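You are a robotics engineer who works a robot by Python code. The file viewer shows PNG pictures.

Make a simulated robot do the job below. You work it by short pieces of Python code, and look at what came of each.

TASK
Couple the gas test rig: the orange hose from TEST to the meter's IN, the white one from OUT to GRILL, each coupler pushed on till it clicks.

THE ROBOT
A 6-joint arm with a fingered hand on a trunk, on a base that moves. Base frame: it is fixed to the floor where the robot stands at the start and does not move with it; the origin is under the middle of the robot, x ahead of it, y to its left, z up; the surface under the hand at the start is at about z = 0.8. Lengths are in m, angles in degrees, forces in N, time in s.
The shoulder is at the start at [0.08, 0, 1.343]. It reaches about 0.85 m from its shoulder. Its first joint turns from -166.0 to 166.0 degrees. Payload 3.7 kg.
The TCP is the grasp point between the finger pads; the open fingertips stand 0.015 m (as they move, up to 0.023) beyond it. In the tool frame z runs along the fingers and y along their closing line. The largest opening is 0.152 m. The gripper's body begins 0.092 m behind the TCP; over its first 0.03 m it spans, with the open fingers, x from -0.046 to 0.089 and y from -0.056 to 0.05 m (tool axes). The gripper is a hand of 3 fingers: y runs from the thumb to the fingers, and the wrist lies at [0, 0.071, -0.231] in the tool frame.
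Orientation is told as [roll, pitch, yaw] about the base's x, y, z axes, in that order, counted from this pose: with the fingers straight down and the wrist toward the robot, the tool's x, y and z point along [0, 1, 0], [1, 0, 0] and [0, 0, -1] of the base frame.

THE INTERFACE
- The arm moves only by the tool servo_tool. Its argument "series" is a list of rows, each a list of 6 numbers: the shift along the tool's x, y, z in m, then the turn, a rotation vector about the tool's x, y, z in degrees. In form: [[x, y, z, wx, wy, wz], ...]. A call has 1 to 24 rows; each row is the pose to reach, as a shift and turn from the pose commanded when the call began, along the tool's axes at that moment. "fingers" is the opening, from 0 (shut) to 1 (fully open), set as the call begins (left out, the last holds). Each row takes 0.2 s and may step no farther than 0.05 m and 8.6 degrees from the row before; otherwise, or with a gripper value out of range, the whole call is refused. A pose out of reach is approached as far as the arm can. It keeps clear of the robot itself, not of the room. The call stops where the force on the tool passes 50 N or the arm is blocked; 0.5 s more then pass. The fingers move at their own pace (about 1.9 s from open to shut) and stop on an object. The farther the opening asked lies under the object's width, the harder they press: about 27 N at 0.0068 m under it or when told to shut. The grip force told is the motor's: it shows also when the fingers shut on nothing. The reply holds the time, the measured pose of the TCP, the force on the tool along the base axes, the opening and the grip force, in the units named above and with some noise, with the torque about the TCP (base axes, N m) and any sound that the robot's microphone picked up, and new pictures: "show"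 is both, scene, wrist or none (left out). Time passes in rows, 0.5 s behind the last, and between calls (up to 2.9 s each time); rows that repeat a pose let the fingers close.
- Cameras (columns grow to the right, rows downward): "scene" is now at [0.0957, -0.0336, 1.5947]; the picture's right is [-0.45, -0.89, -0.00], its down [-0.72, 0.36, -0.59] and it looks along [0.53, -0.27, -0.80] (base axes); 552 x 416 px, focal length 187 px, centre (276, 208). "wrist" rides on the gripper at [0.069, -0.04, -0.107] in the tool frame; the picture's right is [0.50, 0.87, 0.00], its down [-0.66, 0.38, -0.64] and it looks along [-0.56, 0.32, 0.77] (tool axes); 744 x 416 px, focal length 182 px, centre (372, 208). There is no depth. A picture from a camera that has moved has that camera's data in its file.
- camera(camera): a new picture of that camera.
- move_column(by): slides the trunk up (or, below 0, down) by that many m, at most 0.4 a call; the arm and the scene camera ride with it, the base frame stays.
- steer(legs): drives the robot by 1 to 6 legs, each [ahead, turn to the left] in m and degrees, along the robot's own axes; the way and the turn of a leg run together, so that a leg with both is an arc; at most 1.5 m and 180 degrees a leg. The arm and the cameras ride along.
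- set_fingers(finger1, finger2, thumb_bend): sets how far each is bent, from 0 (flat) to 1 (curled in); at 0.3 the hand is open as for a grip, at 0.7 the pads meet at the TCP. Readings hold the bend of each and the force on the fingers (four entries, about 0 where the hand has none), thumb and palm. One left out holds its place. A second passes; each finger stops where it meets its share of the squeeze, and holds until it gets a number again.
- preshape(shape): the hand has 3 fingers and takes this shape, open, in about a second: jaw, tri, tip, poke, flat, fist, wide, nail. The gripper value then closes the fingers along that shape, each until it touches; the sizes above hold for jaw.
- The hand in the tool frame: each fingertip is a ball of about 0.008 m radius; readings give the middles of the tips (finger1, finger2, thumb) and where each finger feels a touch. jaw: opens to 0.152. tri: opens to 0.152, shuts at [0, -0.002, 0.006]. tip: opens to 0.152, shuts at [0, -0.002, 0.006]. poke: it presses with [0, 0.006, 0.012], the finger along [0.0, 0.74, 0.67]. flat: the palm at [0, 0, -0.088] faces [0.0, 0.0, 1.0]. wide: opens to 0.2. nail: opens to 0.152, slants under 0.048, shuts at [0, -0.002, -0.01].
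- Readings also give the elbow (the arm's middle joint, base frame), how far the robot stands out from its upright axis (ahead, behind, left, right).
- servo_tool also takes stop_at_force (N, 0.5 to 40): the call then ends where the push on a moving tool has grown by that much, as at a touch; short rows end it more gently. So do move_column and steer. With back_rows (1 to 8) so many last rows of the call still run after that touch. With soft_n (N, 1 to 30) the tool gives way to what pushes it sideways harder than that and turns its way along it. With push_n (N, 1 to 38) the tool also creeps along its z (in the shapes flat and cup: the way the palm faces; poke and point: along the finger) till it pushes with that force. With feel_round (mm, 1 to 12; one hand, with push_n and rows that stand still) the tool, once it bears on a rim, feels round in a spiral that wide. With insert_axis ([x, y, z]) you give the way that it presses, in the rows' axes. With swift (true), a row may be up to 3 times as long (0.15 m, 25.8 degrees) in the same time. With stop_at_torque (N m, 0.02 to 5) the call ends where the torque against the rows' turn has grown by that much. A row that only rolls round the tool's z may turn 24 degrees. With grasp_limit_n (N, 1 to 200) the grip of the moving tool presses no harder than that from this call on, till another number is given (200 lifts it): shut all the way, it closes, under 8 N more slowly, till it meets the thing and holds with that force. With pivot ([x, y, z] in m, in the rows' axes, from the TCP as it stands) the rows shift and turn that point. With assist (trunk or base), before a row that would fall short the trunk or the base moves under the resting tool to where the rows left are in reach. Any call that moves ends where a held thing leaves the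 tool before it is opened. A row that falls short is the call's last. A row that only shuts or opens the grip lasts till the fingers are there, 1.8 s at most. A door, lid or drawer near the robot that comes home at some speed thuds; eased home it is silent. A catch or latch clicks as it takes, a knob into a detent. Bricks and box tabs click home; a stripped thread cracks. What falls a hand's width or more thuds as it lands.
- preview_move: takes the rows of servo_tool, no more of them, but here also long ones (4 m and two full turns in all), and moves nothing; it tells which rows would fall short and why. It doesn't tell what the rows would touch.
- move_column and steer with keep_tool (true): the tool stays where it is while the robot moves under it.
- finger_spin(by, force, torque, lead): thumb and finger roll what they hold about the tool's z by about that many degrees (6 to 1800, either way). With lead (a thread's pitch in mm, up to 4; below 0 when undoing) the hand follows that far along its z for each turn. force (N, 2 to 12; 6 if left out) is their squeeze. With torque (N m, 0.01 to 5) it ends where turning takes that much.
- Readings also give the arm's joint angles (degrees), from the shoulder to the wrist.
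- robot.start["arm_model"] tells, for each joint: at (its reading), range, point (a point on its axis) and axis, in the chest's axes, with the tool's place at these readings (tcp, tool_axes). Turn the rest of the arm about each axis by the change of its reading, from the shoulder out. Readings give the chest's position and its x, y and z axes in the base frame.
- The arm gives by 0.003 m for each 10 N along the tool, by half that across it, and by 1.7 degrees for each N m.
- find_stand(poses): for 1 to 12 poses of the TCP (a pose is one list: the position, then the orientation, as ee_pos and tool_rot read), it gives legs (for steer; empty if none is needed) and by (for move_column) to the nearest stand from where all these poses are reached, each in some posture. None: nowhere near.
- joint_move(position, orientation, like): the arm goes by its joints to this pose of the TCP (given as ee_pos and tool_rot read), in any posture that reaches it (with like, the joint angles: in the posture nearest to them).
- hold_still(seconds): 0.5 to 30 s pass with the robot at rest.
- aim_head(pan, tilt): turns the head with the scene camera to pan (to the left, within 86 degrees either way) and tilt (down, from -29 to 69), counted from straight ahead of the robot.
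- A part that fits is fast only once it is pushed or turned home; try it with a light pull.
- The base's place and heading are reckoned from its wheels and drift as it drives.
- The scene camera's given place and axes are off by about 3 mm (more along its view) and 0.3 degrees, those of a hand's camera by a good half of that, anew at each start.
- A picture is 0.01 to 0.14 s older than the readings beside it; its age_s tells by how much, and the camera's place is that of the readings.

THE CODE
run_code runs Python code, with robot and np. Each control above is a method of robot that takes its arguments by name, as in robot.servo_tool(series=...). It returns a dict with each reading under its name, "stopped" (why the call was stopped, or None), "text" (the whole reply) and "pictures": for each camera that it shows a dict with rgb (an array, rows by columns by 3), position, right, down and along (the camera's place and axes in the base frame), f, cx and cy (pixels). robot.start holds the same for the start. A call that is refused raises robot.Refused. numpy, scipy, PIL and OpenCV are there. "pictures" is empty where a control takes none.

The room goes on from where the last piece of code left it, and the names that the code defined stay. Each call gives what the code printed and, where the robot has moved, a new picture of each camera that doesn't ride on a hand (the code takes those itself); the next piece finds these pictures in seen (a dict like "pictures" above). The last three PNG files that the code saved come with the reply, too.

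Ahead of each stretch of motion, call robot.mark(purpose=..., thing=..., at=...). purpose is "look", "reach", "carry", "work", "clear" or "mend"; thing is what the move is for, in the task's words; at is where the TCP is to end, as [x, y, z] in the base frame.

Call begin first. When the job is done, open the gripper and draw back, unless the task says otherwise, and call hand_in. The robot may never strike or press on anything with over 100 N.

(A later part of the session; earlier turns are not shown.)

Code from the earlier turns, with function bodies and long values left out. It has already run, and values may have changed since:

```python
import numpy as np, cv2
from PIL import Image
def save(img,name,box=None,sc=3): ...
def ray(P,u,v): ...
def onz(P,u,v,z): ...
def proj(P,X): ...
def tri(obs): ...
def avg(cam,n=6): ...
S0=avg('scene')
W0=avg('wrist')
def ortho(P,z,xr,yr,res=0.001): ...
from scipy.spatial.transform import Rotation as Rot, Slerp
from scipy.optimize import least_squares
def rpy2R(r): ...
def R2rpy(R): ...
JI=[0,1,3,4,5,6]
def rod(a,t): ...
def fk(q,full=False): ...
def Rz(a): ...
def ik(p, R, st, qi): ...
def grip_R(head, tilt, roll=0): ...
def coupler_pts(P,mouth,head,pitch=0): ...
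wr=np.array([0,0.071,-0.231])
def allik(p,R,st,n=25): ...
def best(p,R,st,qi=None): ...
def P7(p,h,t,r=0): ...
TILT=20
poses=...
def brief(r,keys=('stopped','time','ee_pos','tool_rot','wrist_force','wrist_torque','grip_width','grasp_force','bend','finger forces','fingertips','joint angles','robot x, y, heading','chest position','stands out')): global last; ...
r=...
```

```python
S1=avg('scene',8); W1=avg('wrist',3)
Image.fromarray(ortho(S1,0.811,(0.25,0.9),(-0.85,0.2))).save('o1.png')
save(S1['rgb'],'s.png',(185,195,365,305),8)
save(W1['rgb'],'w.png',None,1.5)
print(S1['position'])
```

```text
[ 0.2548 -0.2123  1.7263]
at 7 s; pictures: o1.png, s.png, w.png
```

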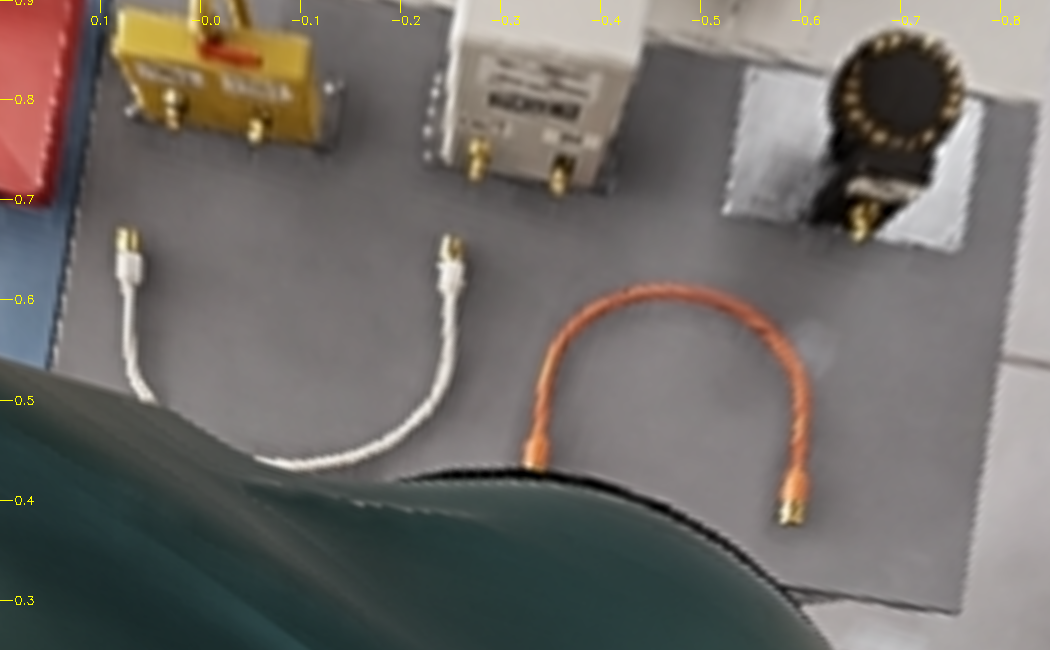

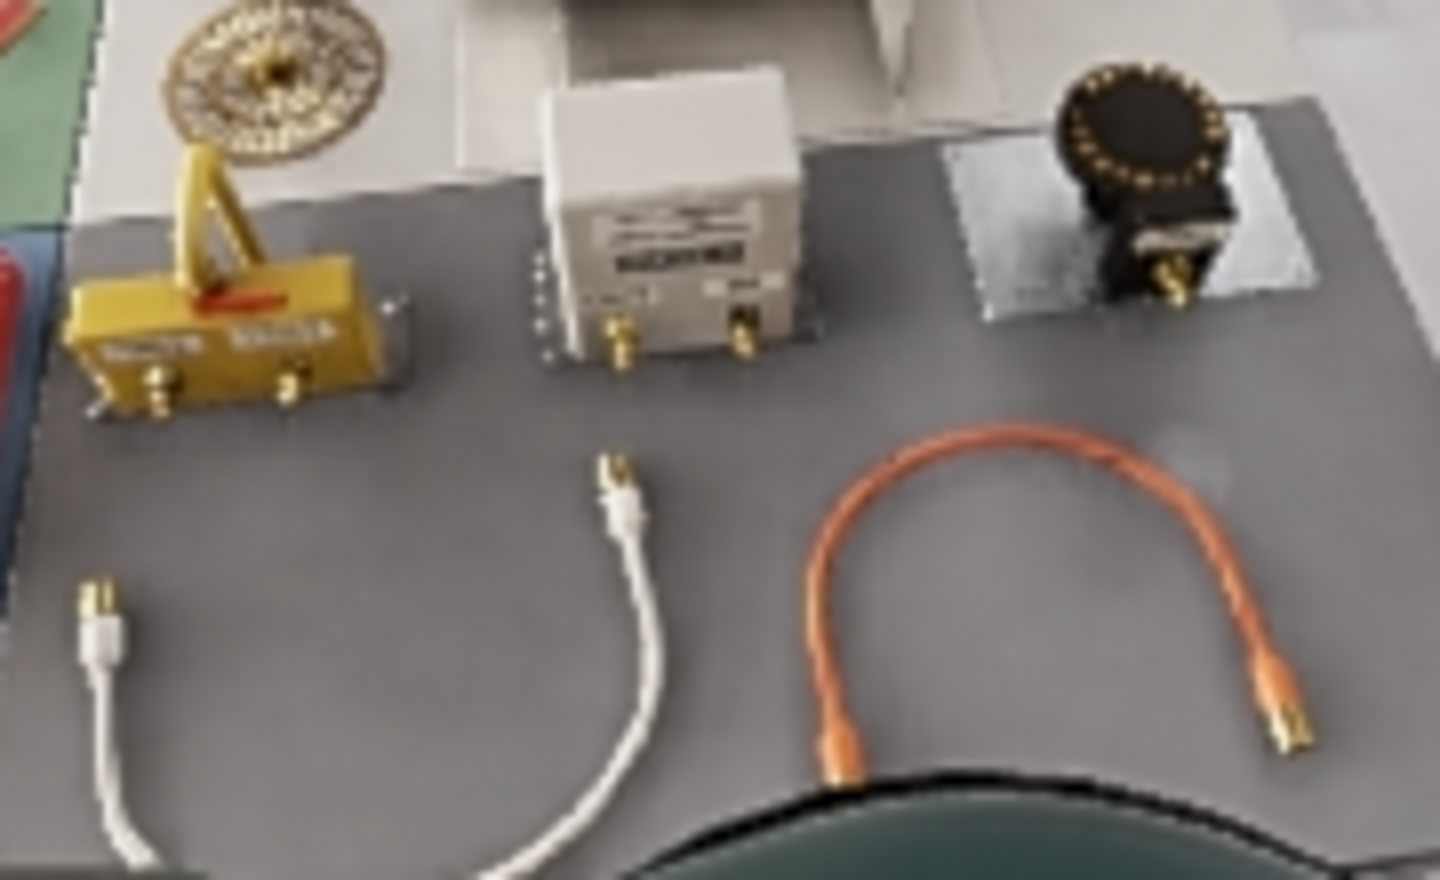

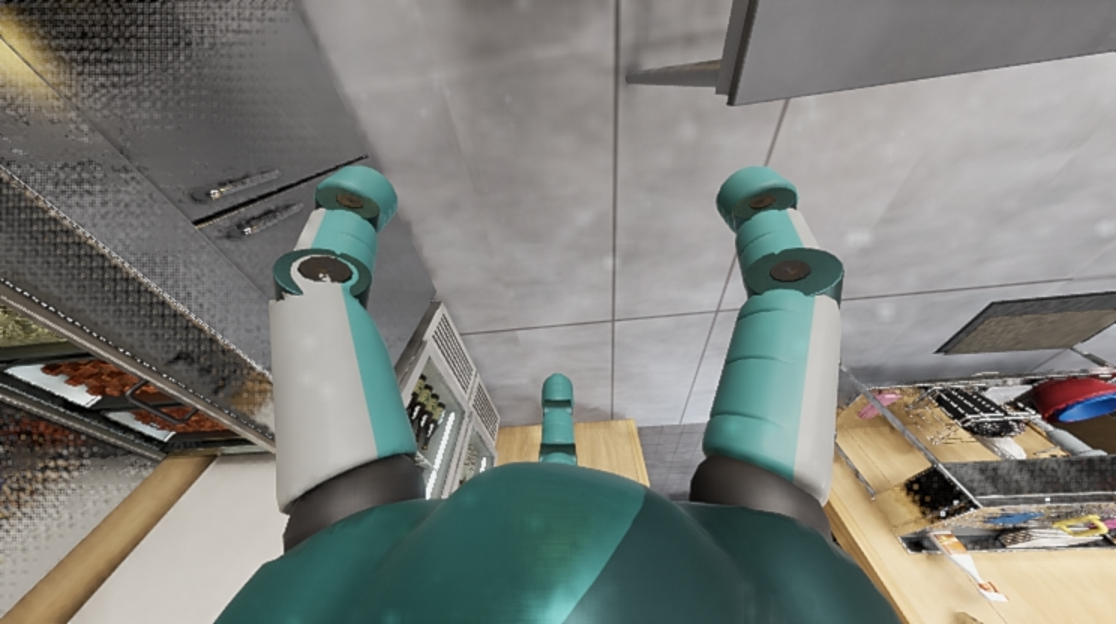

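```python
from scipy.interpolate import CubicSpline, PchipInterpolator
def meas(r=None):
    r=r or last
    return np.array(r['ee_pos']),rpy2R(r['tool_rot'])
def stand(r=None):
    r=r or last
    c=r['chest position'];return (c[0],c[1],r['robot x, y, heading'][2],c[2])
def curq(r=None):
    r=r or last
    return np.array([r['joint angles'][i] for i in JI])
def R2htr(R):
    # inverse of grip_R
    f=lambda x:Rot.from_matrix(grip_R(*x)@R.T).as_rotvec()
    h0=np.degrees(np.arctan2(-R[1,0],-R[0,0]))
    return least_squares(f,[h0,0,0]).x
def path(wps,vmax=0.04,wmax=7.0,n=None):
    # wps: list of (p,(head,tilt,roll)); smooth in position and angles, eased at both ends
    X=np.array([np.r_[p,a] for p,a in wps],float)
    d=np.maximum(np.linalg.norm(np.diff(X[:,:3],axis=0),axis=1)/vmax,np.linalg.norm(np.diff(X[:,3:],axis=0),axis=1)/wmax)+1e-6
    s=np.r_[0,np.cumsum(d)]
    f=PchipInterpolator(s,X)
    ss=np.linspace(0,s[-1],400);Y=f(ss)
    dd=np.maximum(np.linalg.norm(np.diff(Y[:,:3],axis=0),axis=1)/vmax,np.linalg.norm(np.diff(Y[:,3:],axis=0),axis=1)/wmax)+1e-9
    c=np.r_[0,np.cumsum(dd)]
    n=n or int(np.ceil(c[-1]))+2
    w=np.ones(n)
    if n>=4: w[0]=w[-1]=0.4;w[1]=w[-2]=0.85
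    u=np.cumsum(w)/w.sum()*c[-1]
    Y=f(np.interp(u,c,ss))
    return [(y[:3],grip_R(*y[3:])) for y in Y]
def check(ps,st=None,q=None):
    st=st or stand(); q=curq() if q is None else q; out=[]
    for p,R in ps:
        q,e=ik(p,R,st,q); out.append(np.r_[np.round(q),round(e*1000,1)])
    return np.array(out)
def rows(ps,base):
    p0,Rb=base
    return [np.r_[Rb.T@(p-p0),Rot.from_matrix(Rb.T@R).as_rotvec(degrees=True)].round(5).tolist() for p,R in ps]
CMD=meas()
def go(ps,**kw):
    global CMD,last
    for i in range(0,len(ps),24):
        part=ps[i:i+24]
        r=robot.servo_tool(series=rows(part,CMD),**kw); last=r
        if r['stopped']: CMD=meas(r); break
        CMD=part[-1]
    print(r['text']); p,R=meas(r)
    print('err mm',(p-CMD[0])*1000,'deg',Rot.from_matrix(R@CMD[1].T).as_rotvec(degrees=True))
    return r
print(R2htr(CMD[1]))
print('pipe apex',tri([(S1,185+203/8,195+150/8),(S0,185+255/11,145+255/11)]))
print('lever',tri([(S1,185+283/8,195+299/8),(S0,185+405/11,145+462/11)]))
print('blk corner',tri([(S1,185+72/8,195+340/8),(S0,185+118/11,145+560/11)]))
print('n1',tri([(S1,185+160/8,195+408/8),(S0,185+250/11,145+655/11)]))
print('n2',tri([(S1,185+288/8,195+395/8),(S0,185+425/11,145+610/11)]))
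print('IN',tri([(S1,185+745/8,195+350/8),(S0,185+1027/11,145+475/11),(W0,590+112/6,40+795/6)]))
print('OUT',tri([(S1,185+622/8,195+360/8),(S0,185+875/11,145+508/11),(W0,590+600/6,40+530/6)]))
print('G',tri([(S1,185+1180/8,195+297/8),(W0,335+765/7,165+668/7)]))
hA=171.6; pA=np.array([0.433,-0.337,0.811])
Rg=grip_R(hA,20,0)
h0=R2htr(CMD[1]);h0[0]%=360
hov=pA-Rg@[0,-0.012,0.010]-0.07*Rg[:,2]
ps=path([(CMD[0],h0),((0.33,-0.58,0.99),(195,5,0)),(hov,(hA,16,0))])
print(hov);print(check(ps))
```

```text
[-136.1    0.1   -0. ]
pipe apex (array([ 0.8325, -0.0555,  1.0035]), [array([-0.3, -0.1]), array([0.3, 0.1])])
lever (array([ 0.7615, -0.08  ,  0.9328]), [array([0.1, 0. ]), array([-0.1, -0. ])])
blk corner (array([0.7762, 0.0465, 0.9197]), [array([0.3, 0.1]), array([-0.3, -0.1])])
n1 (array([0.7461, 0.0123, 0.8674]), [array([0.2, 0.1]), array([-0.2, -0.1])])
n2 (array([ 0.7306, -0.0653,  0.8723]), [array([0.1, 0. ]), array([-0.1, -0. ])])
IN (array([ 0.6963, -0.3532,  0.8469]), [array([ 0.2, -0.5]), array([0. , 0.7]), array([1.7, 0.4])])
OUT (array([ 0.7079, -0.2744,  0.8498]), [array([ 0.4, -0.1]), array([-0.4,  0.9]), array([2.1, 2.5])])
G (array([ 0.6514, -0.6488,  0.8421]), [array([0.8, 0. ]), array([ 1.6, -0.9])])
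[ 0.4583 -0.3529  0.8862]
[[  54.    65.    29.   -35.  -115.   -62.     6.5]
 [  51.    59.    40.   -35.  -115.   -60.    44.1]
 [  48.    53.    50.   -34.  -115.   -57.    80. ]
 [  44.    49.    58.   -33.  -115.   -52.   113.1]
 [  41.    45.    65.   -31.  -115.   -46.   145.3]
 [  37.    41.    73.   -28.  -115.   -39.   177.9]
 [  33.    37.    80.   -25.  -115.   -31.   211.6]
 [  29.    33.    89.   -20.  -115.   -21.   246.4]
 [  25.    29.    97.   -12.  -115.    -9.   277.5]
 [  24.    26.    99.    -1.  -115.     7.   275.5]
 [  21.    23.    96.     8.  -115.    20.   237.6]
 [  17.    20.    92.    14.  -115.    32.   197.5]
 [  12.    17.    89.    19.  -115.    42.   159.5]
 [   7.    15.    87.    23.  -115.    52.   123.5]
 [   1.    13.    85.    27.  -115.    60.    89.1]
 [  -4.    12.    82.    30.  -115.    68.    55.9]
 [  -9.    11.    80.    32.  -115.    75.    28.6]
 [ -11.    10.    79.    33.  -115.    77.    15.9]]
at 7 s; pictures: none, as the robot has not moved
```

```python
def fkb(q,st=None):
    st=st or stand();p,R=fk(q);C=Rz(st[2]);return C@p+[st[0],st[1],st[3]],C@R
print('model err',fkb(curq())[0]-meas()[0])
for t,ro,up in [(20,0,0),(20,5,0),(20,-5,0),(20,0,0.03),(20,0,0.05),(15,0,0.05),(15,8,0.05),(15,-8,0.05),(12,-8,0.06),(12,8,0.06)]:
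    R=grip_R(hA,t,ro);p=pA-R@[0,-0.012,0.010]+[0,0,up]
    q,e=ik(p,R,stand(),[-11,15,70,30,-105,75]);print(t,ro,up,q.round(),round(e*1000,1))
def jpath(qa,qb,pa=None,pb=None,vmax=0.042,wmax=7.5,via=None):
    Q=[qa]+(via or [])+[qb]
    f=PchipInterpolator(np.linspace(0,1,len(Q)),np.array(Q)); ss=np.linspace(0,1,200)
    F=[fkb(f(s)) for s in ss]
    ea=(pa[0]-F[0][0],Rot.from_matrix(pa[1]@F[0][1].T).as_rotvec()) if pa else (np.zeros(3),np.zeros(3))
    eb=(pb[0]-F[-1][0],Rot.from_matrix(pb[1]@F[-1][1].T).as_rotvec()) if pb else (np.zeros(3),np.zeros(3))
    dd=[max(np.linalg.norm(F[i+1][0]-F[i][0])/vmax,np.degrees(Rot.from_matrix(F[i+1][1]@F[i][1].T).magnitude())/wmax)+1e-9 for i in range(199)]
    c=np.r_[0,np.cumsum(dd)];n=int(np.ceil(c[-1]))+2
    w=np.ones(n);w[0]=w[-1]=0.4;w[1]=w[-2]=0.85
    out=[]
    for s in np.interp(np.cumsum(w)/w.sum()*c[-1],c,ss):
        p,R=fkb(f(s)); out.append((p+ea[0]*(1-s)+eb[0]*s,Rot.from_rotvec(ea[1]*(1-s)+eb[1]*s).as_matrix()@R))
    return out
```

```text
model err [ 0.0018 -0.0003  0.0003]
20 0 0 [ -10.   13.   59.   28. -106.   70.] 0.0
20 5 0 [ -13.   11.   64.   26. -105.   74.] 0.0
20 -5 0 [  -8.   16.   53.   30. -107.   65.] 0.0
20 0 0.03 [ -10.   11.   70.   29. -113.   74.] 0.0
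20 0 0.05 [ -10.   10.   76.   31. -115.   77.] 14.0
15 0 0.05 [  -9.    6.   81.   32. -115.   74.] 9.8
15 8 0.05 [ -14.    3.   87.   27. -114.   78.] 0.0
15 -8 0.05 [  -4.   10.   74.   36. -115.   69.] 25.2
12 -8 0.06 [  -3.    7.   80.   37. -115.   69.] 33.6
12 8 0.06 [ -13.    1.   92.   27. -115.   78.] 0.0
at 7 s; pictures: none, as the robot has not moved
```

```python
Rh=grip_R(hA,16,8);ph=pA-Rh@[0,-0.012,0.010]+[0,0,0.043]
qh,e=ik(ph,Rh,stand(),[-11,15,70,30,-105,75]);print(qh,e)
ps=jpath(curq(),qh,CMD,(ph,Rh))
for p,R in ps: print(p,R2htr(R).round())
print(robot.preview_move(series=rows(ps,CMD))['text'])
```

```text
[ -14.2691    4.1475   84.1547   26.1126 -112.3814   78.353 ] 1.3609813063595855e-06
[ 0.073  -0.7645  1.11  ] [-137.    1.    1.]
[ 0.1013 -0.7732  1.0937] [-138.    3.    3.]
[ 0.1356 -0.7803  1.0748] [-140.    5.    5.]
[ 0.1706 -0.7836  1.0563] [-143.    6.    7.]
[ 0.2059 -0.7829  1.0381] [-145.    7.    9.]
[ 0.241  -0.7778  1.0202] [-148.    8.   11.]
[ 0.2755 -0.7683  1.0027] [-150.    8.   13.]
[ 0.3085 -0.7543  0.9857] [-153.    9.   15.]
[ 0.3396 -0.7358  0.9693] [-156.    8.   16.]
[ 0.3681 -0.713   0.9535] [-160.    8.   17.]
[ 0.3934 -0.6863  0.9386] [-163.    8.   18.]
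[ 0.4151 -0.6561  0.9246] [-166.    8.   18.]
[ 0.4328 -0.623   0.9117] [-170.    7.   17.]
[ 0.4464 -0.5875  0.9001] [-173.    7.   17.]
[ 0.4556 -0.5503  0.8899] [-176.    8.   15.]
[ 0.4604 -0.5119  0.8813] [181.   8.  14.]
[ 0.4609 -0.4728  0.8744] [179.  10.  13.]
[ 0.4572 -0.4337  0.8693] [176.  11.  11.]
[ 0.4494 -0.395   0.8662] [174.  13.  10.]
[ 0.4397 -0.3627  0.8651] [172.  15.   9.]
[ 0.4342 -0.3478  0.8652] [172.  16.   8.]
every row is in reach
fingertips at the last pose, as now bent (base frame): [[0.496, -0.402, 0.846], [0.357, -0.376, 0.886], [0.445, -0.266, 0.849]]
at 7 s; pictures: scene
```

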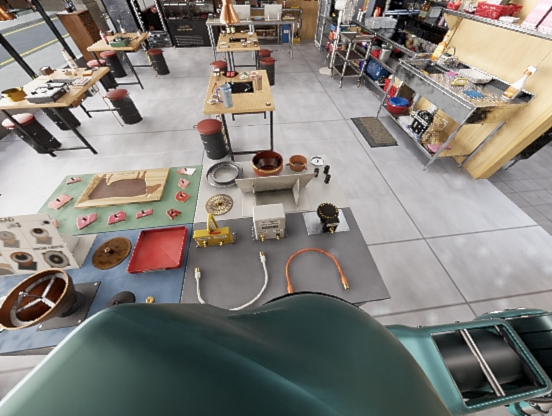

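```python
r=go(ps,fingers=0.45)
r=robot.set_fingers(finger1=0.665,finger2=0.665);brief(r)
WA=avg('wrist',5); save(WA['rgb'],'w.png',None,2)
```

```text
time: 12.0
ee_pos: [0.434, -0.3478, 0.8661]
tool_rot: [-15.7, -8.2, -98.5]
wrist_force: [-0.7, 0.9, -0.4]
wrist_torque: [0.01, 0.0, 0.02]
grip_width: 0.0688
grasp_force: 0.0
shape: jaw
bend: [0.52, 0.52, 0.52]
finger forces: [0.1, 0.0, 0.0, 0.1, 0.0, 0.0]
fingertips: [[0.0357, 0.0214, 0.0061], [-0.0363, 0.0209, 0.0059], [0.0008, -0.0435, 0.0059]]
joint angles: [-14.3, 3.9, 0.0, 85.6, 26.3, -113.2, 78.7]
elbow: [0.2696, -0.2603, 1.1345]
joints allow a turn about the tool's z of: [90.0, 0.0]
trunk travel left (down, up): [-0.833, 0.007]
robot x, y, heading: [0.1637, -0.1694, -46.0]
stands out: [0.445, 0.268, 0.304, 0.304]
chest position: [0.162, -0.1699, 1.4719]
chest axes: [[0.6933, -0.7206, 0.0002], [0.7206, 0.6933, 0.0], [-0.0002, 0.0001, 1.0]]
head pan, tilt: [29.9, 53.0]
err mm [-0.1863  0.0349  0.9109] deg [-0.2415 -0.2644 -0.0577]
time: 13.1
ee_pos: [0.4342, -0.3483, 0.8659]
tool_rot: [-15.8, -8.0, -98.5]
wrist_force: [0.7, -0.1, 1.6]
mean force: [0.07, -0.03, -0.01]
wrist_torque: [-0.04, 0.0, 0.02]
grip_width: 0.0385
grasp_force: 0.1
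shape: fingers
bend: [0.65, 0.65, 0.52]
finger forces: [0.0, 0.0, 0.0, 0.0, 0.1, 0.1]
fingertips: [[0.0148, 0.0088, 0.0063], [-0.0152, 0.0091, 0.0059], [0.0008, -0.0435, 0.0059]]
joint angles: [-14.2, 4.0, 0.0, 85.4, 26.3, -113.2, 78.6]
elbow: [0.2696, -0.2603, 1.1345]
trunk travel left (down, up): [-0.833, 0.007]
robot x, y, heading: [0.1637, -0.1694, -46.0]
stands out: [0.446, 0.268, 0.304, 0.304]
chest position: [0.1623, -0.17, 1.4719]
chest axes: [[0.6934, -0.7206, 0.0], [0.7206, 0.6934, 0.0], [0.0, 0.0, 1.0]]
head pan, tilt: [29.9, 53.0]
at 13 s; pictures: scene, w.png
```

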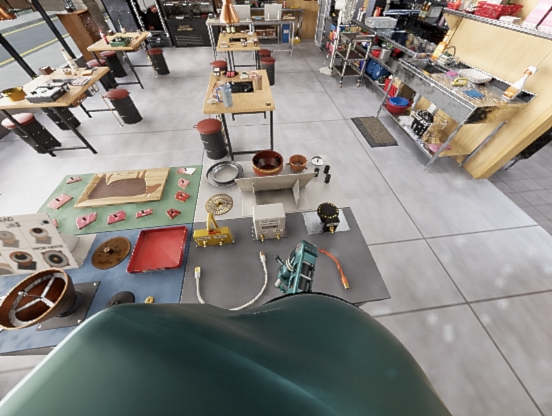

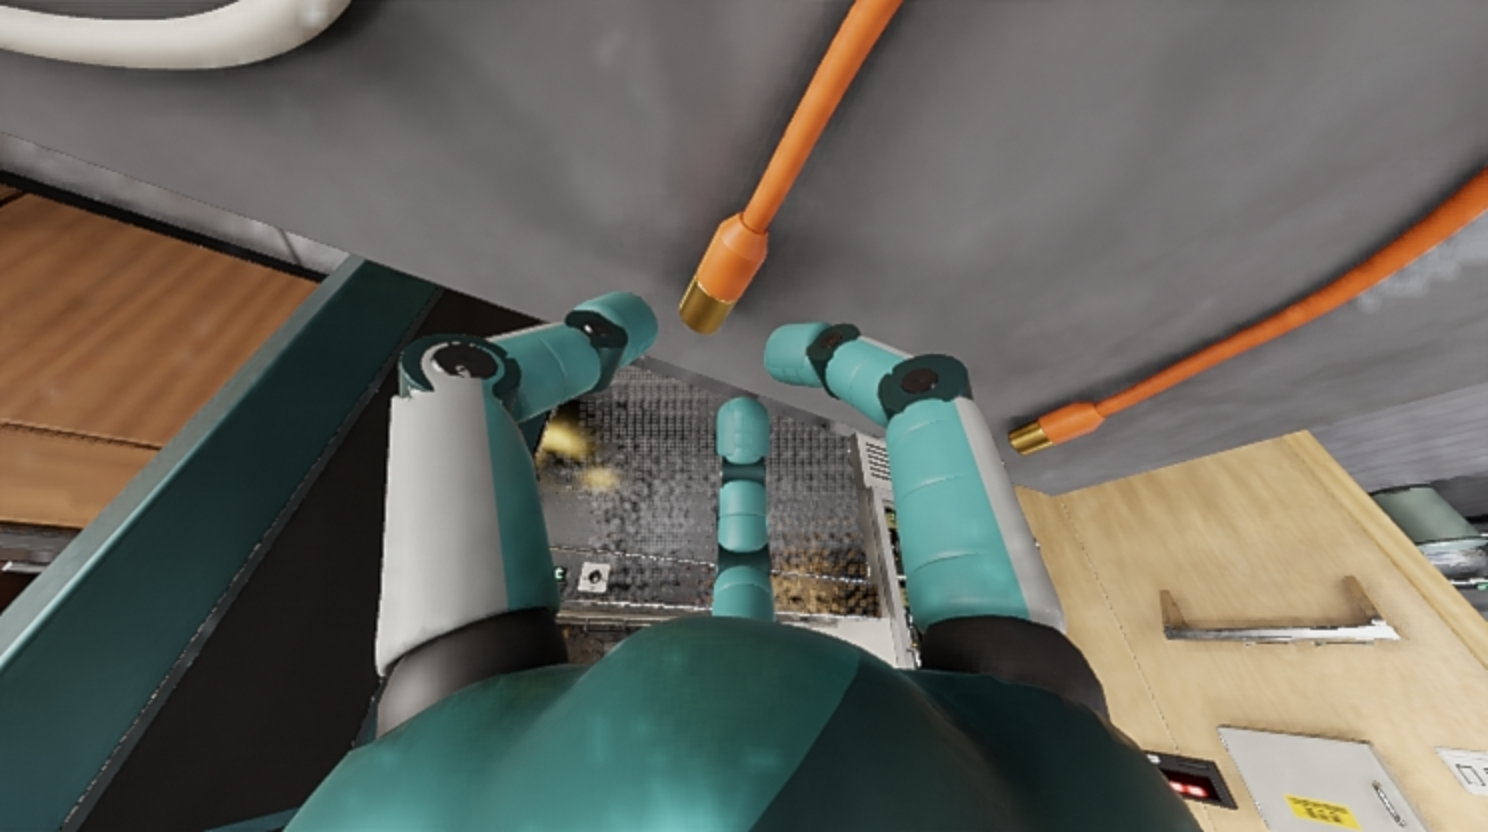

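```python
def toolcam(P,pose):
    p,R=pose;Q=dict(P)
    Q['position']=R.T@(np.array(P['position'])-p)
    for k in ('right','down','along'): Q[k]=R.T@np.array(P[k])
    return Q
T0=toolcam(W0,(np.array(robot.start['ee_pos']),rpy2R(robot.start['tool_rot'])))
TA=toolcam(WA,meas())
for k in ('position','right','down','along'): print(k,T0[k],TA[k])
TC=dict(TA); TC['position']=np.array([0.069,-0.04,-0.107])
for t in last['fingertips']: print(proj(TC,t)*2)
def onplane(P,u,v,n,c):
    o,d=ray(P,u,v);n=np.array(n);return o+d*(c-o@n)/(d@n)
e1=np.array([0.866,0.5,0]);n1=np.array([0.5,-0.866,0])
for nm,uv,off in [('knuckle',(918,382),0.011),('dip',(831,345),0.008),('knuckle open',(1055,358),0.011),('dip open',(1015,268),0.008),('kn outer',(970,380),0.008),('base outer',(1062,630),0.0),('base inner',(935,615),0.008),('tip',(765,355),0)]:
    X=onplane(TC,uv[0]/2,uv[1]/2,n1,off);print(nm,'r %.4f z %.4f'%(X@e1,X[2]))
for nm,uv,off in [('th knuckle',(463,360),0.011),('th dip',(593,330),0.008),('kn outer',(400,370),0.008),('base outer',(377,670),0.0)]:
    X=onplane(TC,uv[0]/2,uv[1]/2,[1,0,0],off);print(nm,X)
save(WA['rgb'],'a.png',(280,85,500,245),6)
```

```text
position [ 0.0691 -0.0403 -0.1057] [ 0.0677 -0.0402 -0.1057]
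right [0.5008 0.8656 0.0001] [ 0.5014  0.8652 -0.0005]
down [-0.661   0.3825 -0.6456] [-0.6625  0.3836 -0.6433]
along [-0.5588  0.3232  0.7637] [-0.5565  0.3229  0.7656]
[785.2044 365.7721]
[744.4891 420.848 ]
[633.6447 330.7783]
knuckle r 0.0499 z -0.0416
dip r 0.0354 z -0.0076
knuckle open r 0.0715 z -0.0495
dip open r 0.0841 z -0.0118
kn outer r 0.0592 z -0.0438
base outer r 0.0503 z -0.0876
base inner r 0.0359 z -0.0855
tip r 0.0097 z 0.0199
th knuckle [ 0.011  -0.0678 -0.0474]
th dip [ 0.008  -0.0526 -0.0149]
kn outer [ 0.008  -0.0749 -0.0524]
base outer [ 0.     -0.0527 -0.0926]
at 13 s; pictures: a.png
```

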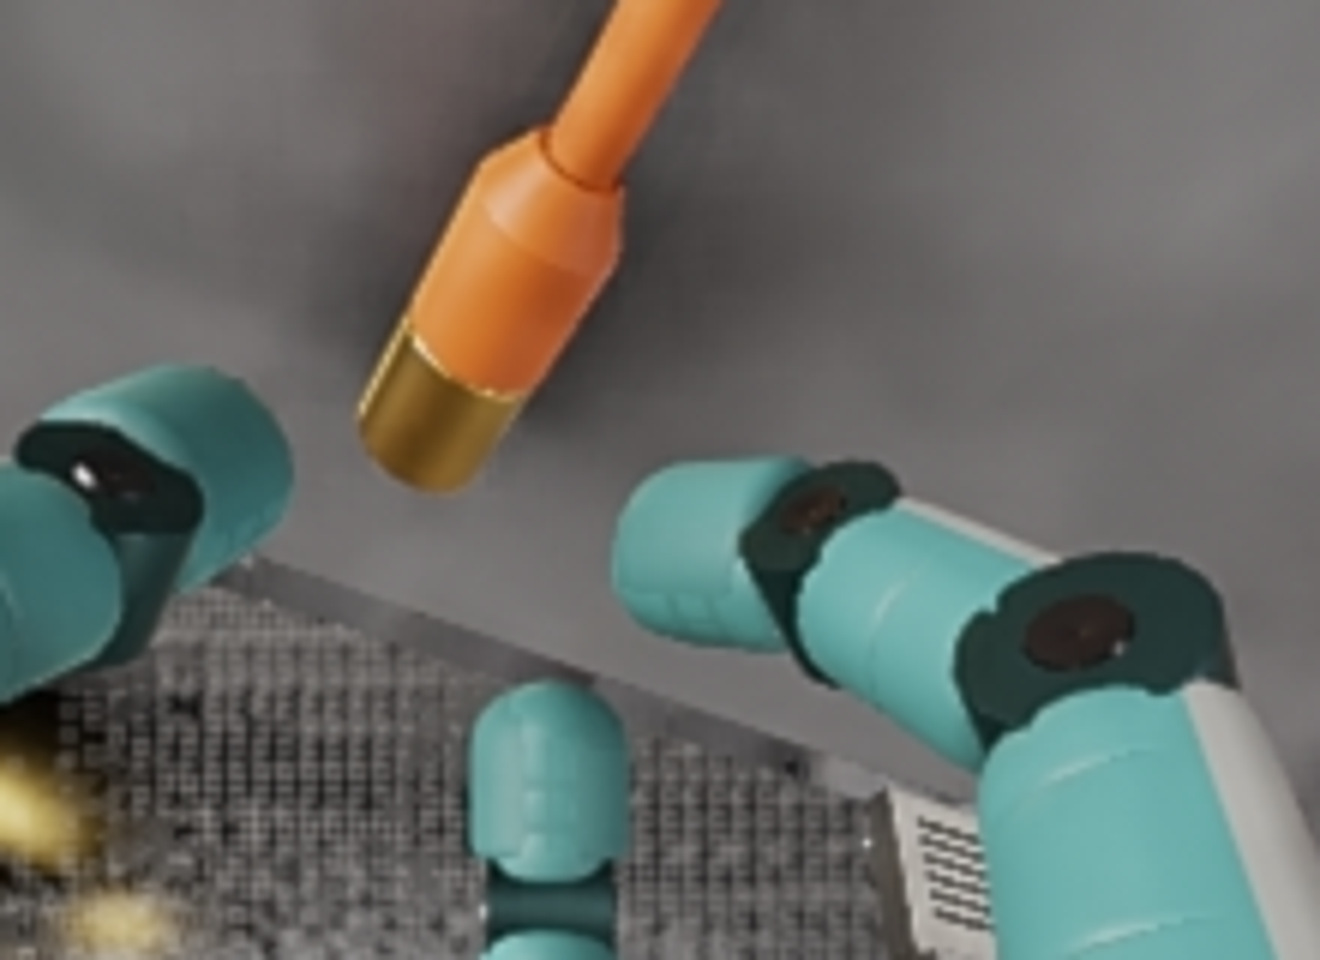

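```python
def dirv(h,pt=0): return np.array([np.cos(np.radians(h))*np.cos(np.radians(pt)),np.sin(np.radians(h))*np.cos(np.radians(pt)),np.sin(np.radians(pt))])
def circ(c,d,r,n=180):
    a=np.cross(d,[0,0,1.]);a/=np.linalg.norm(a);b=np.cross(a,d);t=np.linspace(0,2*np.pi,n)
    return c+r*(np.outer(np.cos(t),a)+np.outer(np.sin(t),b))
def projN(P,X):
    r=np.array(X)-P['position'];z=r@P['along']
    return np.stack([P['cx']+P['f']*(r@P['right'])/z,P['cy']+P['f']*(r@P['down'])/z],-1)
def res_side(P,uv,m,d,r):
    o,e=ray(P,*uv);n=np.cross(e,d);n/=np.linalg.norm(n);return abs((m-o)@n)-r
def res_circ(P,uv,c,d,r):
    C=projN(P,circ(c,d,r,361));a=C[:-1];b=C[1:];t=np.clip(((uv-a)*(b-a)).sum(1)/((b-a)**2).sum(1),0,1)
    dist=np.linalg.norm(a+t[:,None]*(b-a)-uv,axis=1).min()
    sg=cv2.pointPolygonTest(C.astype(np.float32),(float(uv[0]),float(uv[1])),False)
    return -sg*dist*((c-P['position'])@P['along'])/P['f']
def cv(pts,org,sc): return [np.array([org[0]+a/sc,org[1]+b/sc]) for a,b in pts]
o_=(280,85)
F=dict(boot=cv([(478,170),(445,243),(412,317),(620,255),(575,325),(530,392)],o_,6),brass=cv([(408,325),(385,365),(360,412),(522,402),(497,438),(470,477)],o_,6),
 mouth=cv([(360,425),(375,462),(405,485),(440,492),(465,482)],o_,6),c1=cv([(413,325),(430,360),(470,388),(510,397)],o_,6),c2=cv([(480,190),(495,228),(530,255),(575,272),(610,268)],o_,6),neck=cv([(542,140),(550,165),(580,186),(615,190)],o_,6))
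def resid(x):
    mx,my,h,rb,rs,s1,s2,s3,rn=x; m=np.array([mx,my,0.8+rb]);d=dirv(h)
    return np.r_[[res_side(WA,u,m,d,rb) for u in F['boot']],[res_side(WA,u,m,d,rs) for u in F['brass']],[res_circ(WA,u,m,d,rs) for u in F['mouth']],
      [res_circ(WA,u,m-s1*d,d,rb) for u in F['c1']],[res_circ(WA,u,m-s2*d,d,rb) for u in F['c2']],[res_circ(WA,u,m-s3*d,d,rn) for u in F['neck']]]*1000
sol=least_squares(resid,[0.407,-0.334,171.6,0.011,0.011,0.023,0.045,0.054,0.006],x_scale=[.001,.001,1,.001,.001,.001,.001,.001,.001])
print(sol.x,np.round(sol.fun,1))
```

```text
[  0.4119  -0.3321 171.942    0.0101   0.0098   0.0219   0.044    0.0353
   0.0319] [ 0.4 -0.  -0.5  0.1  0.2  0.1 -0.2  0.1  0.3  0.2  0.  -0.1 -0.1  0.1
  0.1 -0.1 -0.3 -0.2  0.1 -0.   0.  -0.2  0.4  0.  -0.3 -0.   1.1 -1.2
 -1.2  1.4]
at 13 s; pictures: none, as the robot has not moved
```

```python
RB=0.0101;RS=0.0098;S1_=0.022;S2_=0.044
r=robot.set_fingers(finger1=0.69,finger2=0.69);last=r;print(r['bend'],r['fingertips'],r['finger forces'])
def grasp_pose(mouth,head,tilt=22,roll=4,s=0.0305,gap=0.0025,ztab=0.8,clear=0.0005):
    R=grip_R(head,tilt,roll);tips=np.array(last['fingertips']);mid=(tips[0]+tips[1])/2
    d=dirv(head);left=np.cross([0,0,1.],d)
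    c=np.array(mouth)-s*d+left*(RB+0.008+gap)
    p=c-R@mid
    p[2]=ztab+0.008+clear-min((R@t)[2] for t in tips)
    return p,R
mA=np.array([0.4119,-0.3321,0.810]);hA=171.9
pg,Rg=grasp_pose(mA,hA)
print(pg,[pg+Rg@t for t in np.array(last['fingertips'])])
ps=path([(CMD[0],(hA-0.3,16,8)),(pg+[0,0,0.022],(hA,21,5)),(pg+[0,0,0.006],(hA,22,4))],vmax=0.015)
print(check(ps))
```

```text
[0.69, 0.69, 0.52] [[0.0089, 0.0045, 0.0062], [-0.0096, 0.0049, 0.0065], [0.0008, -0.0435, 0.0059]] [0.0, 0.0, 0.0, 0.1, 0.0, 0.0]
[ 0.4426 -0.3521  0.8173] [array([ 0.4477, -0.358 ,  0.8085]), array([ 0.4307, -0.3555,  0.8152]), array([ 0.4472, -0.3094,  0.8085])]
[[ -14.    6.   82.   26. -113.   79.    0.]
 [ -14.    9.   75.   26. -111.   78.    0.]
 [ -14.   12.   67.   26. -109.   76.    0.]
 [ -14.   13.   62.   26. -107.   75.    0.]
 [ -14.   14.   59.   26. -106.   74.    0.]]
at 14 s; pictures: scene
```

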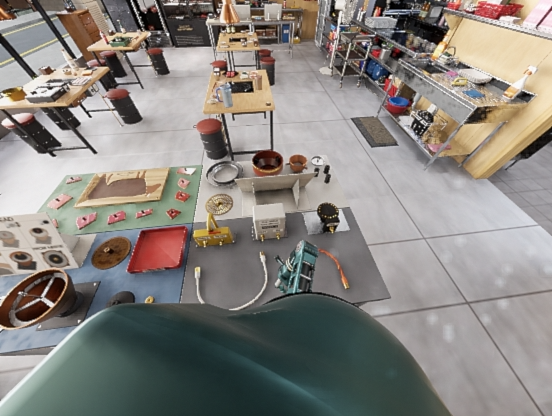

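```python
r=go(ps)
def draw_coupler(P,m,d,org,size,sc,name,extra=None):
    im=Image.fromarray(P['rgb']).crop((org[0],org[1],org[0]+size[0],org[1]+size[1])).resize((size[0]*sc,size[1]*sc),Image.BICUBIC)
    im=np.array(im)
    if m is not None:
      for s,rr in ((0,RS),(S1_,RB),(S2_,RB)):
        C=(projN(P,circ(m-s*d,d,rr,60))-org)*sc
        for c in C: cv2.circle(im,(int(c[0]),int(c[1])),1,(0,0,255),-1)
    for C in (extra or []):
        for c in (projN(P,C)-org)*sc: cv2.circle(im,(int(c[0]),int(c[1])),1,(255,0,255),-1)
    Image.fromarray(im).save(name)
WB=avg('wrist',4)
draw_coupler(WB,mA,dirv(hA),(280,105),(180,140),7,'a.png')
```

```text
time: 15.3
ee_pos: [0.4441, -0.3541, 0.8242]
tool_rot: [-22.2, -3.7, -98.2]
wrist_force: [0.4, 0.7, -0.3]
wrist_torque: [-0.02, 0.0, 0.03]
grip_width: 0.0338
grasp_force: 0.0
shape: fingers
bend: [0.69, 0.69, 0.52]
finger forces: [0.0, 0.0, 0.0, 0.0, 0.0, 0.0]
fingertips: [[0.0089, 0.0045, 0.0062], [-0.0096, 0.0049, 0.0065], [0.0008, -0.0435, 0.0059]]
joint angles: [-13.4, 14.5, 0.0, 58.9, 26.1, -106.0, 74.0]
elbow: [0.3212, -0.2931, 1.1489]
joints allow a turn about the tool's z of: [90.0, -60.0]
trunk travel left (down, up): [-0.833, 0.007]
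robot x, y, heading: [0.1637, -0.1694, -46.0]
stands out: [0.484, 0.268, 0.304, 0.304]
chest position: [0.1623, -0.1702, 1.4719]
chest axes: [[0.6934, -0.7206, -0.0001], [0.7206, 0.6934, 0.0], [0.0, -0.0001, 1.0]]
head pan, tilt: [29.9, 53.0]
err mm [ 1.5133 -1.9665  0.9096] deg [ 0.3253  0.155  -0.1134]
at 15 s; pictures: scene, a.png
```

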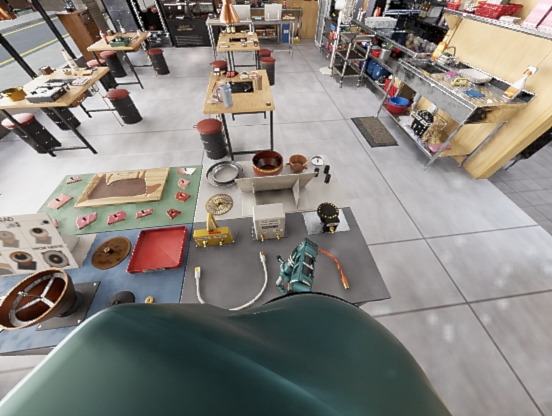

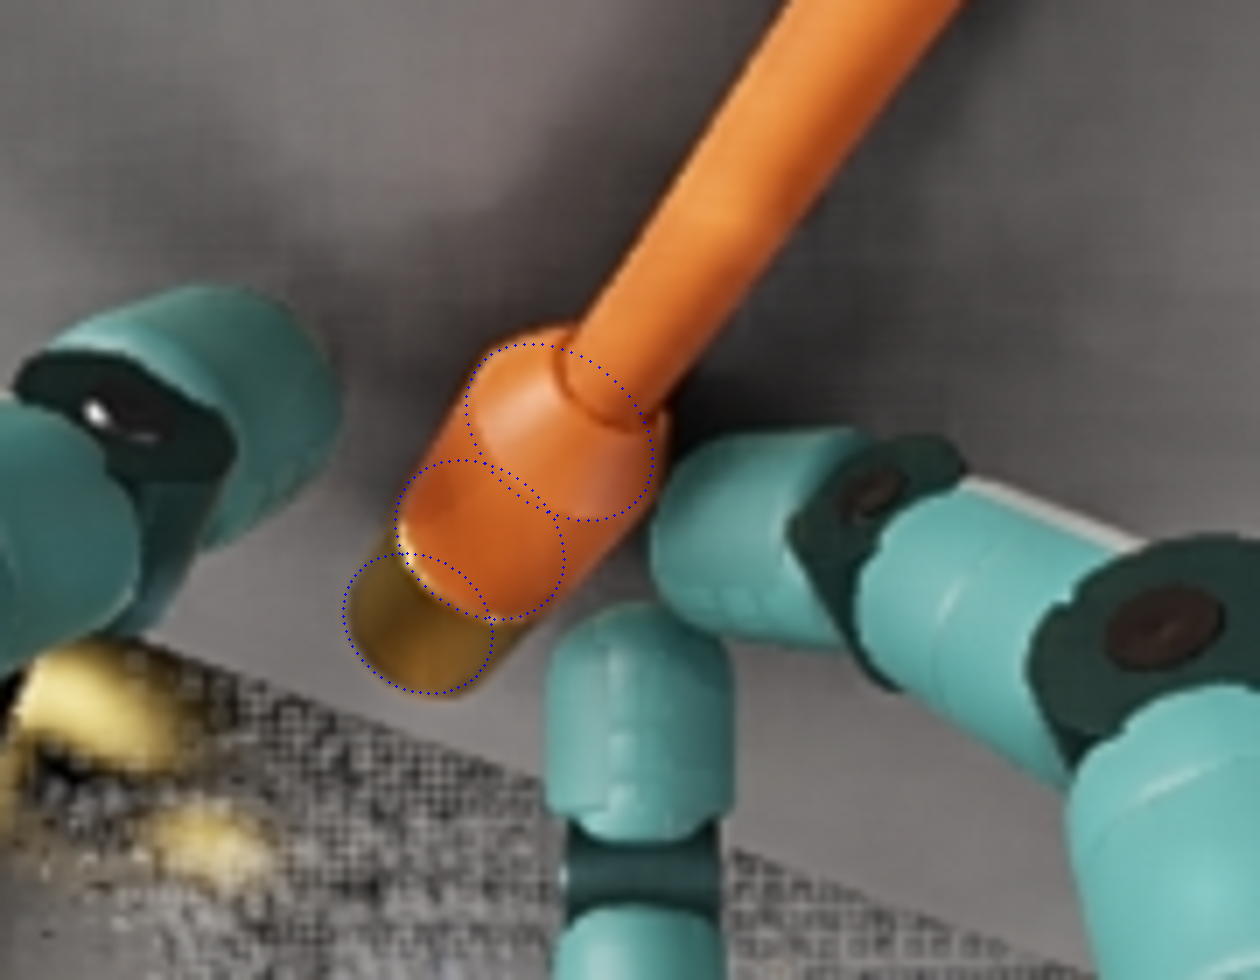

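```python
from scipy.ndimage import map_coordinates
def contour(P,m,d,dims):
    rs,rb,s1,s2=dims; o=np.array(P['position'])
    w=(o-m)-((o-m)@d)*d; D=np.linalg.norm(w); w/=D; t=np.cross(d,w)
    pts=[];tan=[];kind=[]
    for rr,a,b,k in ((rs,0.002,s1-0.003,0),(rb,s1+0.002,s2-0.002,1)):
        al=np.arccos(rr/D)
        for sg in (1,-1):
            for s in np.linspace(a,b,8):
                pts.append(m-s*d+rr*(np.cos(al)*w+sg*np.sin(al)*t));tan.append(d);kind.append(k)
    for rr,s,k,lim in ((rs,0,2,75),(rb,s1,3,65),(rb,s2,4,65)):
        for a in np.radians(np.linspace(-lim,lim,13)):
            pts.append(m-s*d+rr*(np.cos(a)*w+np.sin(a)*t));tan.append(-np.sin(a)*w+np.cos(a)*t);kind.append(k)
    pts=np.array(pts);U=projN(P,pts);T=projN(P,pts+1e-4*np.array(tan))-U;T/=np.linalg.norm(T,axis=1)[:,None]
    return U,np.stack([-T[:,1],T[:,0]],1),np.array(kind)
def samp(I,U): return np.stack([map_coordinates(I[...,c],[U[...,1]-0.5,U[...,0]-0.5],order=3,mode='nearest') for c in range(3)],-1)
def edges(P,U,N,rng):
    I=P['rgb'].astype(float);ts=np.arange(-rng-0.5,rng+0.51,0.1)
    V=samp(I,U[:,None,:]+ts[None,:,None]*N[:,None,:])
    G=np.linalg.norm(V[:,10:]-V[:,:-10],axis=2);tt=ts[5:-5]
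    j=G.argmax(1);g=G.max(1)
    teal=((V[...,1]-V[...,0])>14).any(1)
    ok=(g>7)&(j>0)&(j<len(tt)-1)&~teal
    return U+tt[j][:,None]*N,ok
DIMS=[0.0098,0.0103,0.022,0.044]
def fit(Ps,unpack,x0,xs,rngs=(3,2,1.5),prior=None,kinds=(0,1,2,3,4)):
    x=np.array(x0,float)
    for rng in rngs:
        E=[]
        for P in Ps:
            U,N,k=contour(P,*unpack(x));e,ok=edges(P,U,N,rng);E.append((e,ok&np.isin(k,kinds),N))
        def f(x):
            out=[((contour(P,*unpack(x))[0]-e)*N).sum(1)[ok] for P,(e,ok,N) in zip(Ps,E)]
            if prior: out.append(prior(x))
            return np.concatenate(out)
        s=least_squares(f,x,x_scale=xs,loss='soft_l1',f_scale=0.25);x=s.x
    print('fit',x,'n',len(s.fun),'med',np.median(np.abs(s.fun)).round(2))
    return x
x=fit([WA,WB],lambda x:(x[:3],dirv(x[3]),x[4:8]),[0.4119,-0.3321,0.810,171.9]+DIMS,[.001,.001,.001,1,.001,.001,.001,.001])
for P in (WA,WB):
    y=fit([P],lambda x:(np.array([x[0],x[1],0.8+x[4]]),dirv(x[2]),x[3:7]),[0.4119,-0.3321,171.9]+DIMS,[.001,.001,1,.001,.001,.001,.001])
y=fit([W0],lambda x:(np.array([x[0],x[1],0.8+x[4]]),dirv(x[2]),x[3:7]),[0.4075,-0.3332,171.9]+DIMS,[.001,.001,1,.001,.001,.001,.001],kinds=(0,1,3,4))
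```

```text
fit [  0.411   -0.333    0.809  172.3413   0.0104   0.0107   0.0215   0.0447] n 134 med 0.36
fit [  0.4132  -0.3321 171.9152   0.0103   0.0106   0.0208   0.0435] n 70 med 0.2
fit [  0.4131  -0.333  172.2081   0.0102   0.0106   0.0218   0.0449] n 67 med 0.11
fit [ -3.3228   0.1842 172.0888   0.0099   0.0106   3.7877   3.8102] n 43 med 0.21
at 15 s; pictures: none, as the robot has not moved
```

```python
DIMS=[0.0102,0.0106,0.0218,0.045];RS,RB,S1_,S2_=DIMS
mA=np.array([0.4131,-0.333,0.8106]);hA=172.2
def campose(P):
    # tool pose from a camera's averaged pose
    Rc=np.array([P['right'],P['down'],P['along']]).T
    R=Rc@RCT.T; return np.array(P['position'])-R@PCT,R
_r=np.array([0.5008,0.8656,0]);_d=np.array([-0.6617,0.383,-0.6445]);_a=np.cross(_r,_d)
RCT=Rot.from_matrix(np.array([_r,_d,_a]).T).as_matrix();PCT=np.array([0.0688,-0.0401,-0.1062])
print(campose(WB)[0],meas()[0],CMD[0])
pg,Rg=grasp_pose(mA,hA,s=0.0315,gap=0.002,clear=0)
off=meas()[0]-CMD[0]; off[2]=0
tgt=pg-off; print(pg,tgt)
z0=CMD[0][2]
zs=np.r_[z0-0.002,np.arange(z0-0.0035,pg[2]-0.0035,-0.001)]
ps=[(np.r_[tgt[:2],z],Rg) for z in zs]
r=go(ps,stop_at_force=2.5)
```

```text
[ 0.4443 -0.3533  0.8244] [ 0.4441 -0.3541  0.8242] [ 0.4426 -0.3521  0.8233]
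[ 0.4449 -0.353   0.8168] [ 0.4434 -0.351   0.8168]
time: 17.1
ee_pos: [0.4435, -0.3522, 0.8194]
tool_rot: [-22.2, -3.7, -98.2]
wrist_force: [-0.3, 0.8, 0.5]
wrist_torque: [0.01, 0.02, 0.04]
grip_width: 0.0337
grasp_force: 0.4
shape: fingers
bend: [0.69, 0.69, 0.52]
finger forces: [0.0, 0.0, 0.0, 0.0, 0.4, 0.0]
fingertips: [[0.0089, 0.0045, 0.0062], [-0.0096, 0.0049, 0.0065], [0.0008, -0.0435, 0.0059]]
touch: [-, -, [0.0043, -0.0459, 0.0146]]
joint angles: [-13.6, 14.8, 0.0, 57.2, 26.0, -104.6, 73.5]
elbow: [0.3226, -0.2939, 1.1506]
joints allow a turn about the tool's z of: [90.0, -50.0]
trunk travel left (down, up): [-0.832, 0.008]
robot x, y, heading: [0.1637, -0.1694, -46.0]
stands out: [0.482, 0.268, 0.304, 0.304]
chest position: [0.1623, -0.1701, 1.4719]
chest axes: [[0.6934, -0.7206, 0.0], [0.7206, 0.6934, 0.0], [0.0, 0.0, 1.0]]
head pan, tilt: [29.9, 53.0]
stopped in row 7: the force on the tool changed by as much as was asked; the commanded pose now lies on the row's line, as far along as the tool got
err mm [0. 0. 0.] deg [0. 0. 0.]
at 17 s; pictures: scene
```

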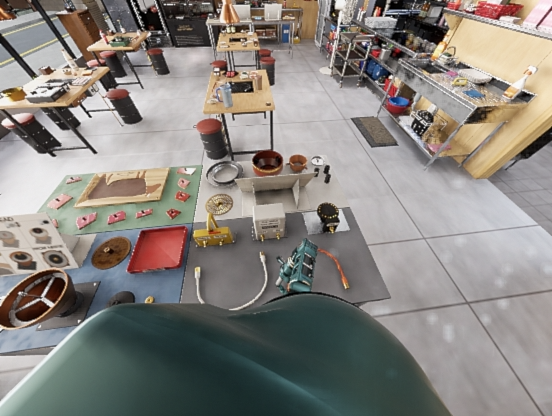

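```python
r=robot.set_fingers(thumb_bend=0.7);brief(r)
WC=avg('wrist',4)
draw_coupler(WC,mA,dirv(hA),(280,105),(180,140),7,'a.png')
```

```text
time: 18.1
ee_pos: [0.4452, -0.3496, 0.8212]
tool_rot: [-22.1, -3.5, -97.8]
wrist_force: [1.1, -0.3, 8.6]
mean force: [0.59, 0.22, 5.17]
wrist_torque: [0.29, -0.03, 0.01]
grip_width: 0.0237
grasp_force: 4.4
shape: fingers
bend: [0.69, 0.69, 0.61]
finger forces: [0.2, 0.0, 0.0, 0.0, 7.7, 0.0]
fingertips: [[0.0089, 0.0045, 0.0062], [-0.0096, 0.0049, 0.0065], [-0.0003, -0.0317, 0.0102]]
touch: [-, -, [0.0047, -0.0356, 0.0194]]
joint angles: [-13.9, 14.6, 0.0, 58.0, 26.1, -105.3, 73.6]
elbow: [0.3218, -0.2918, 1.1514]
trunk travel left (down, up): [-0.832, 0.008]
robot x, y, heading: [0.1637, -0.1694, -46.0]
stands out: [0.482, 0.268, 0.304, 0.304]
chest position: [0.1619, -0.1697, 1.4719]
chest axes: [[0.6934, -0.7206, 0.0004], [0.7206, 0.6934, 0.0], [-0.0002, 0.0003, 1.0]]
head pan, tilt: [29.9, 53.0]
at 18 s; pictures: scene, a.png
```

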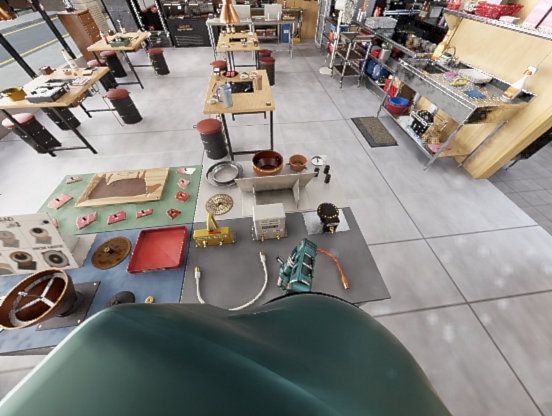

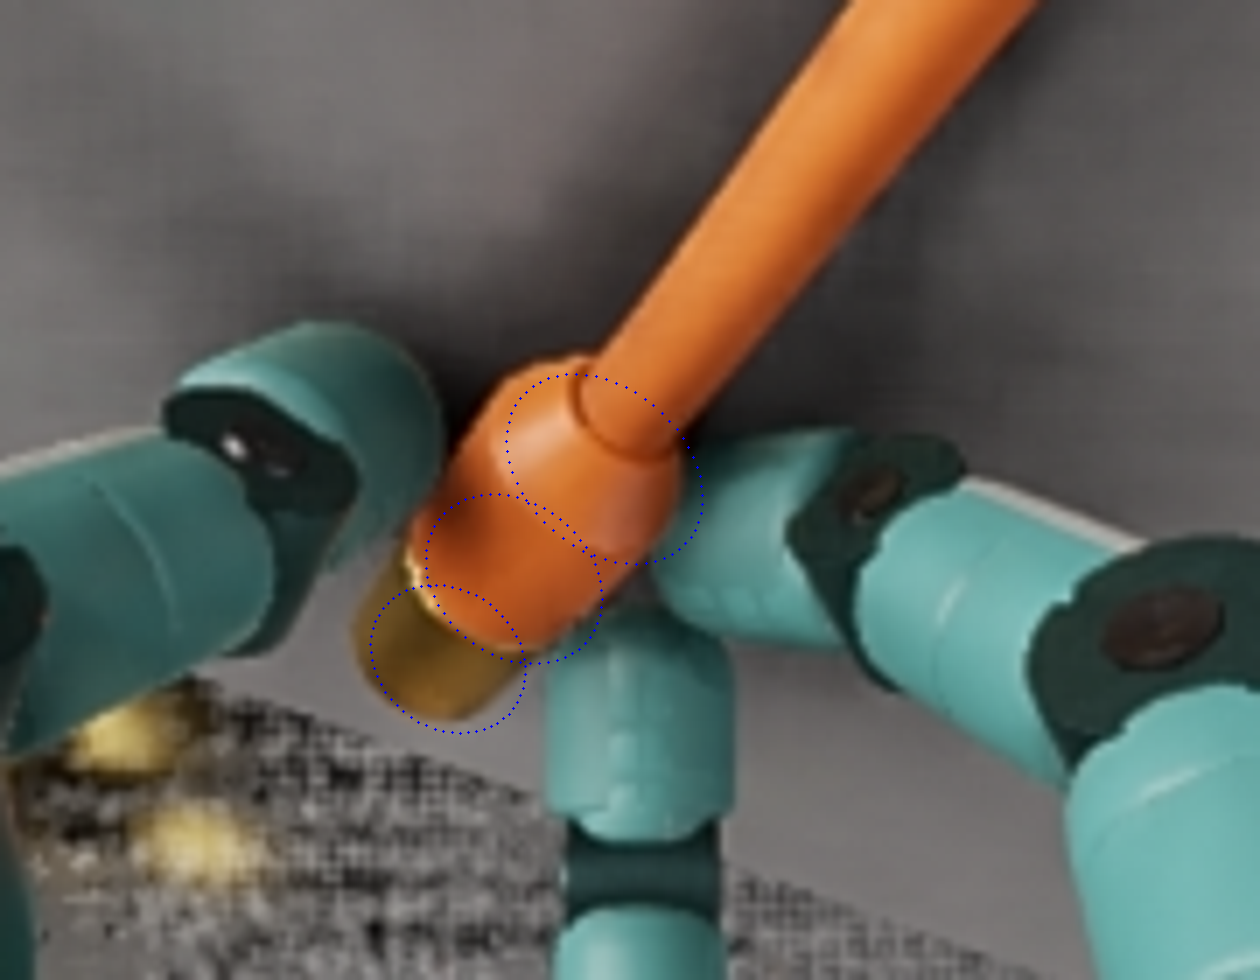

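```python
robot.mark(purpose='mend',thing='orange hose, left coupler',at=[0.444,-0.351,0.8205])
pn=np.array([0.4440,-0.3508,0.8205]);Rn=grip_R(hA,22,0)
r=go([(pn,Rn),(pn,Rn)])
```

```text
time: 19.1
ee_pos: [0.4451, -0.3486, 0.8208]
tool_rot: [-21.6, -0.1, -97.5]
wrist_force: [-0.4, -0.2, 0.1]
wrist_torque: [-0.01, 0.0, -0.03]
grip_width: 0.0249
grasp_force: 0.1
shape: fingers
bend: [0.69, 0.69, 0.62]
finger forces: [0.1, 0.0, 0.0, 0.0, 0.0, 0.0]
fingertips: [[0.0089, 0.0045, 0.0062], [-0.0096, 0.0049, 0.0065], [0.0001, -0.0341, 0.0111]]
joint angles: [-12.2, 15.6, 0.0, 55.6, 27.9, -106.3, 70.8]
elbow: [0.3225, -0.3004, 1.1529]
joints allow a turn about the tool's z of: [100.0, -50.0]
trunk travel left (down, up): [-0.832, 0.008]
robot x, y, heading: [0.1637, -0.1694, -46.0]
stands out: [0.486, 0.268, 0.304, 0.304]
chest position: [0.1622, -0.1699, 1.4719]
chest axes: [[0.6933, -0.7206, 0.0001], [0.7206, 0.6933, -0.0001], [0.0, 0.0001, 1.0]]
head pan, tilt: [29.9, 53.0]
err mm [1.1 2.2 0.3] deg [-0.1524 -0.3831  0.3003]
at 19 s; pictures: scene
```

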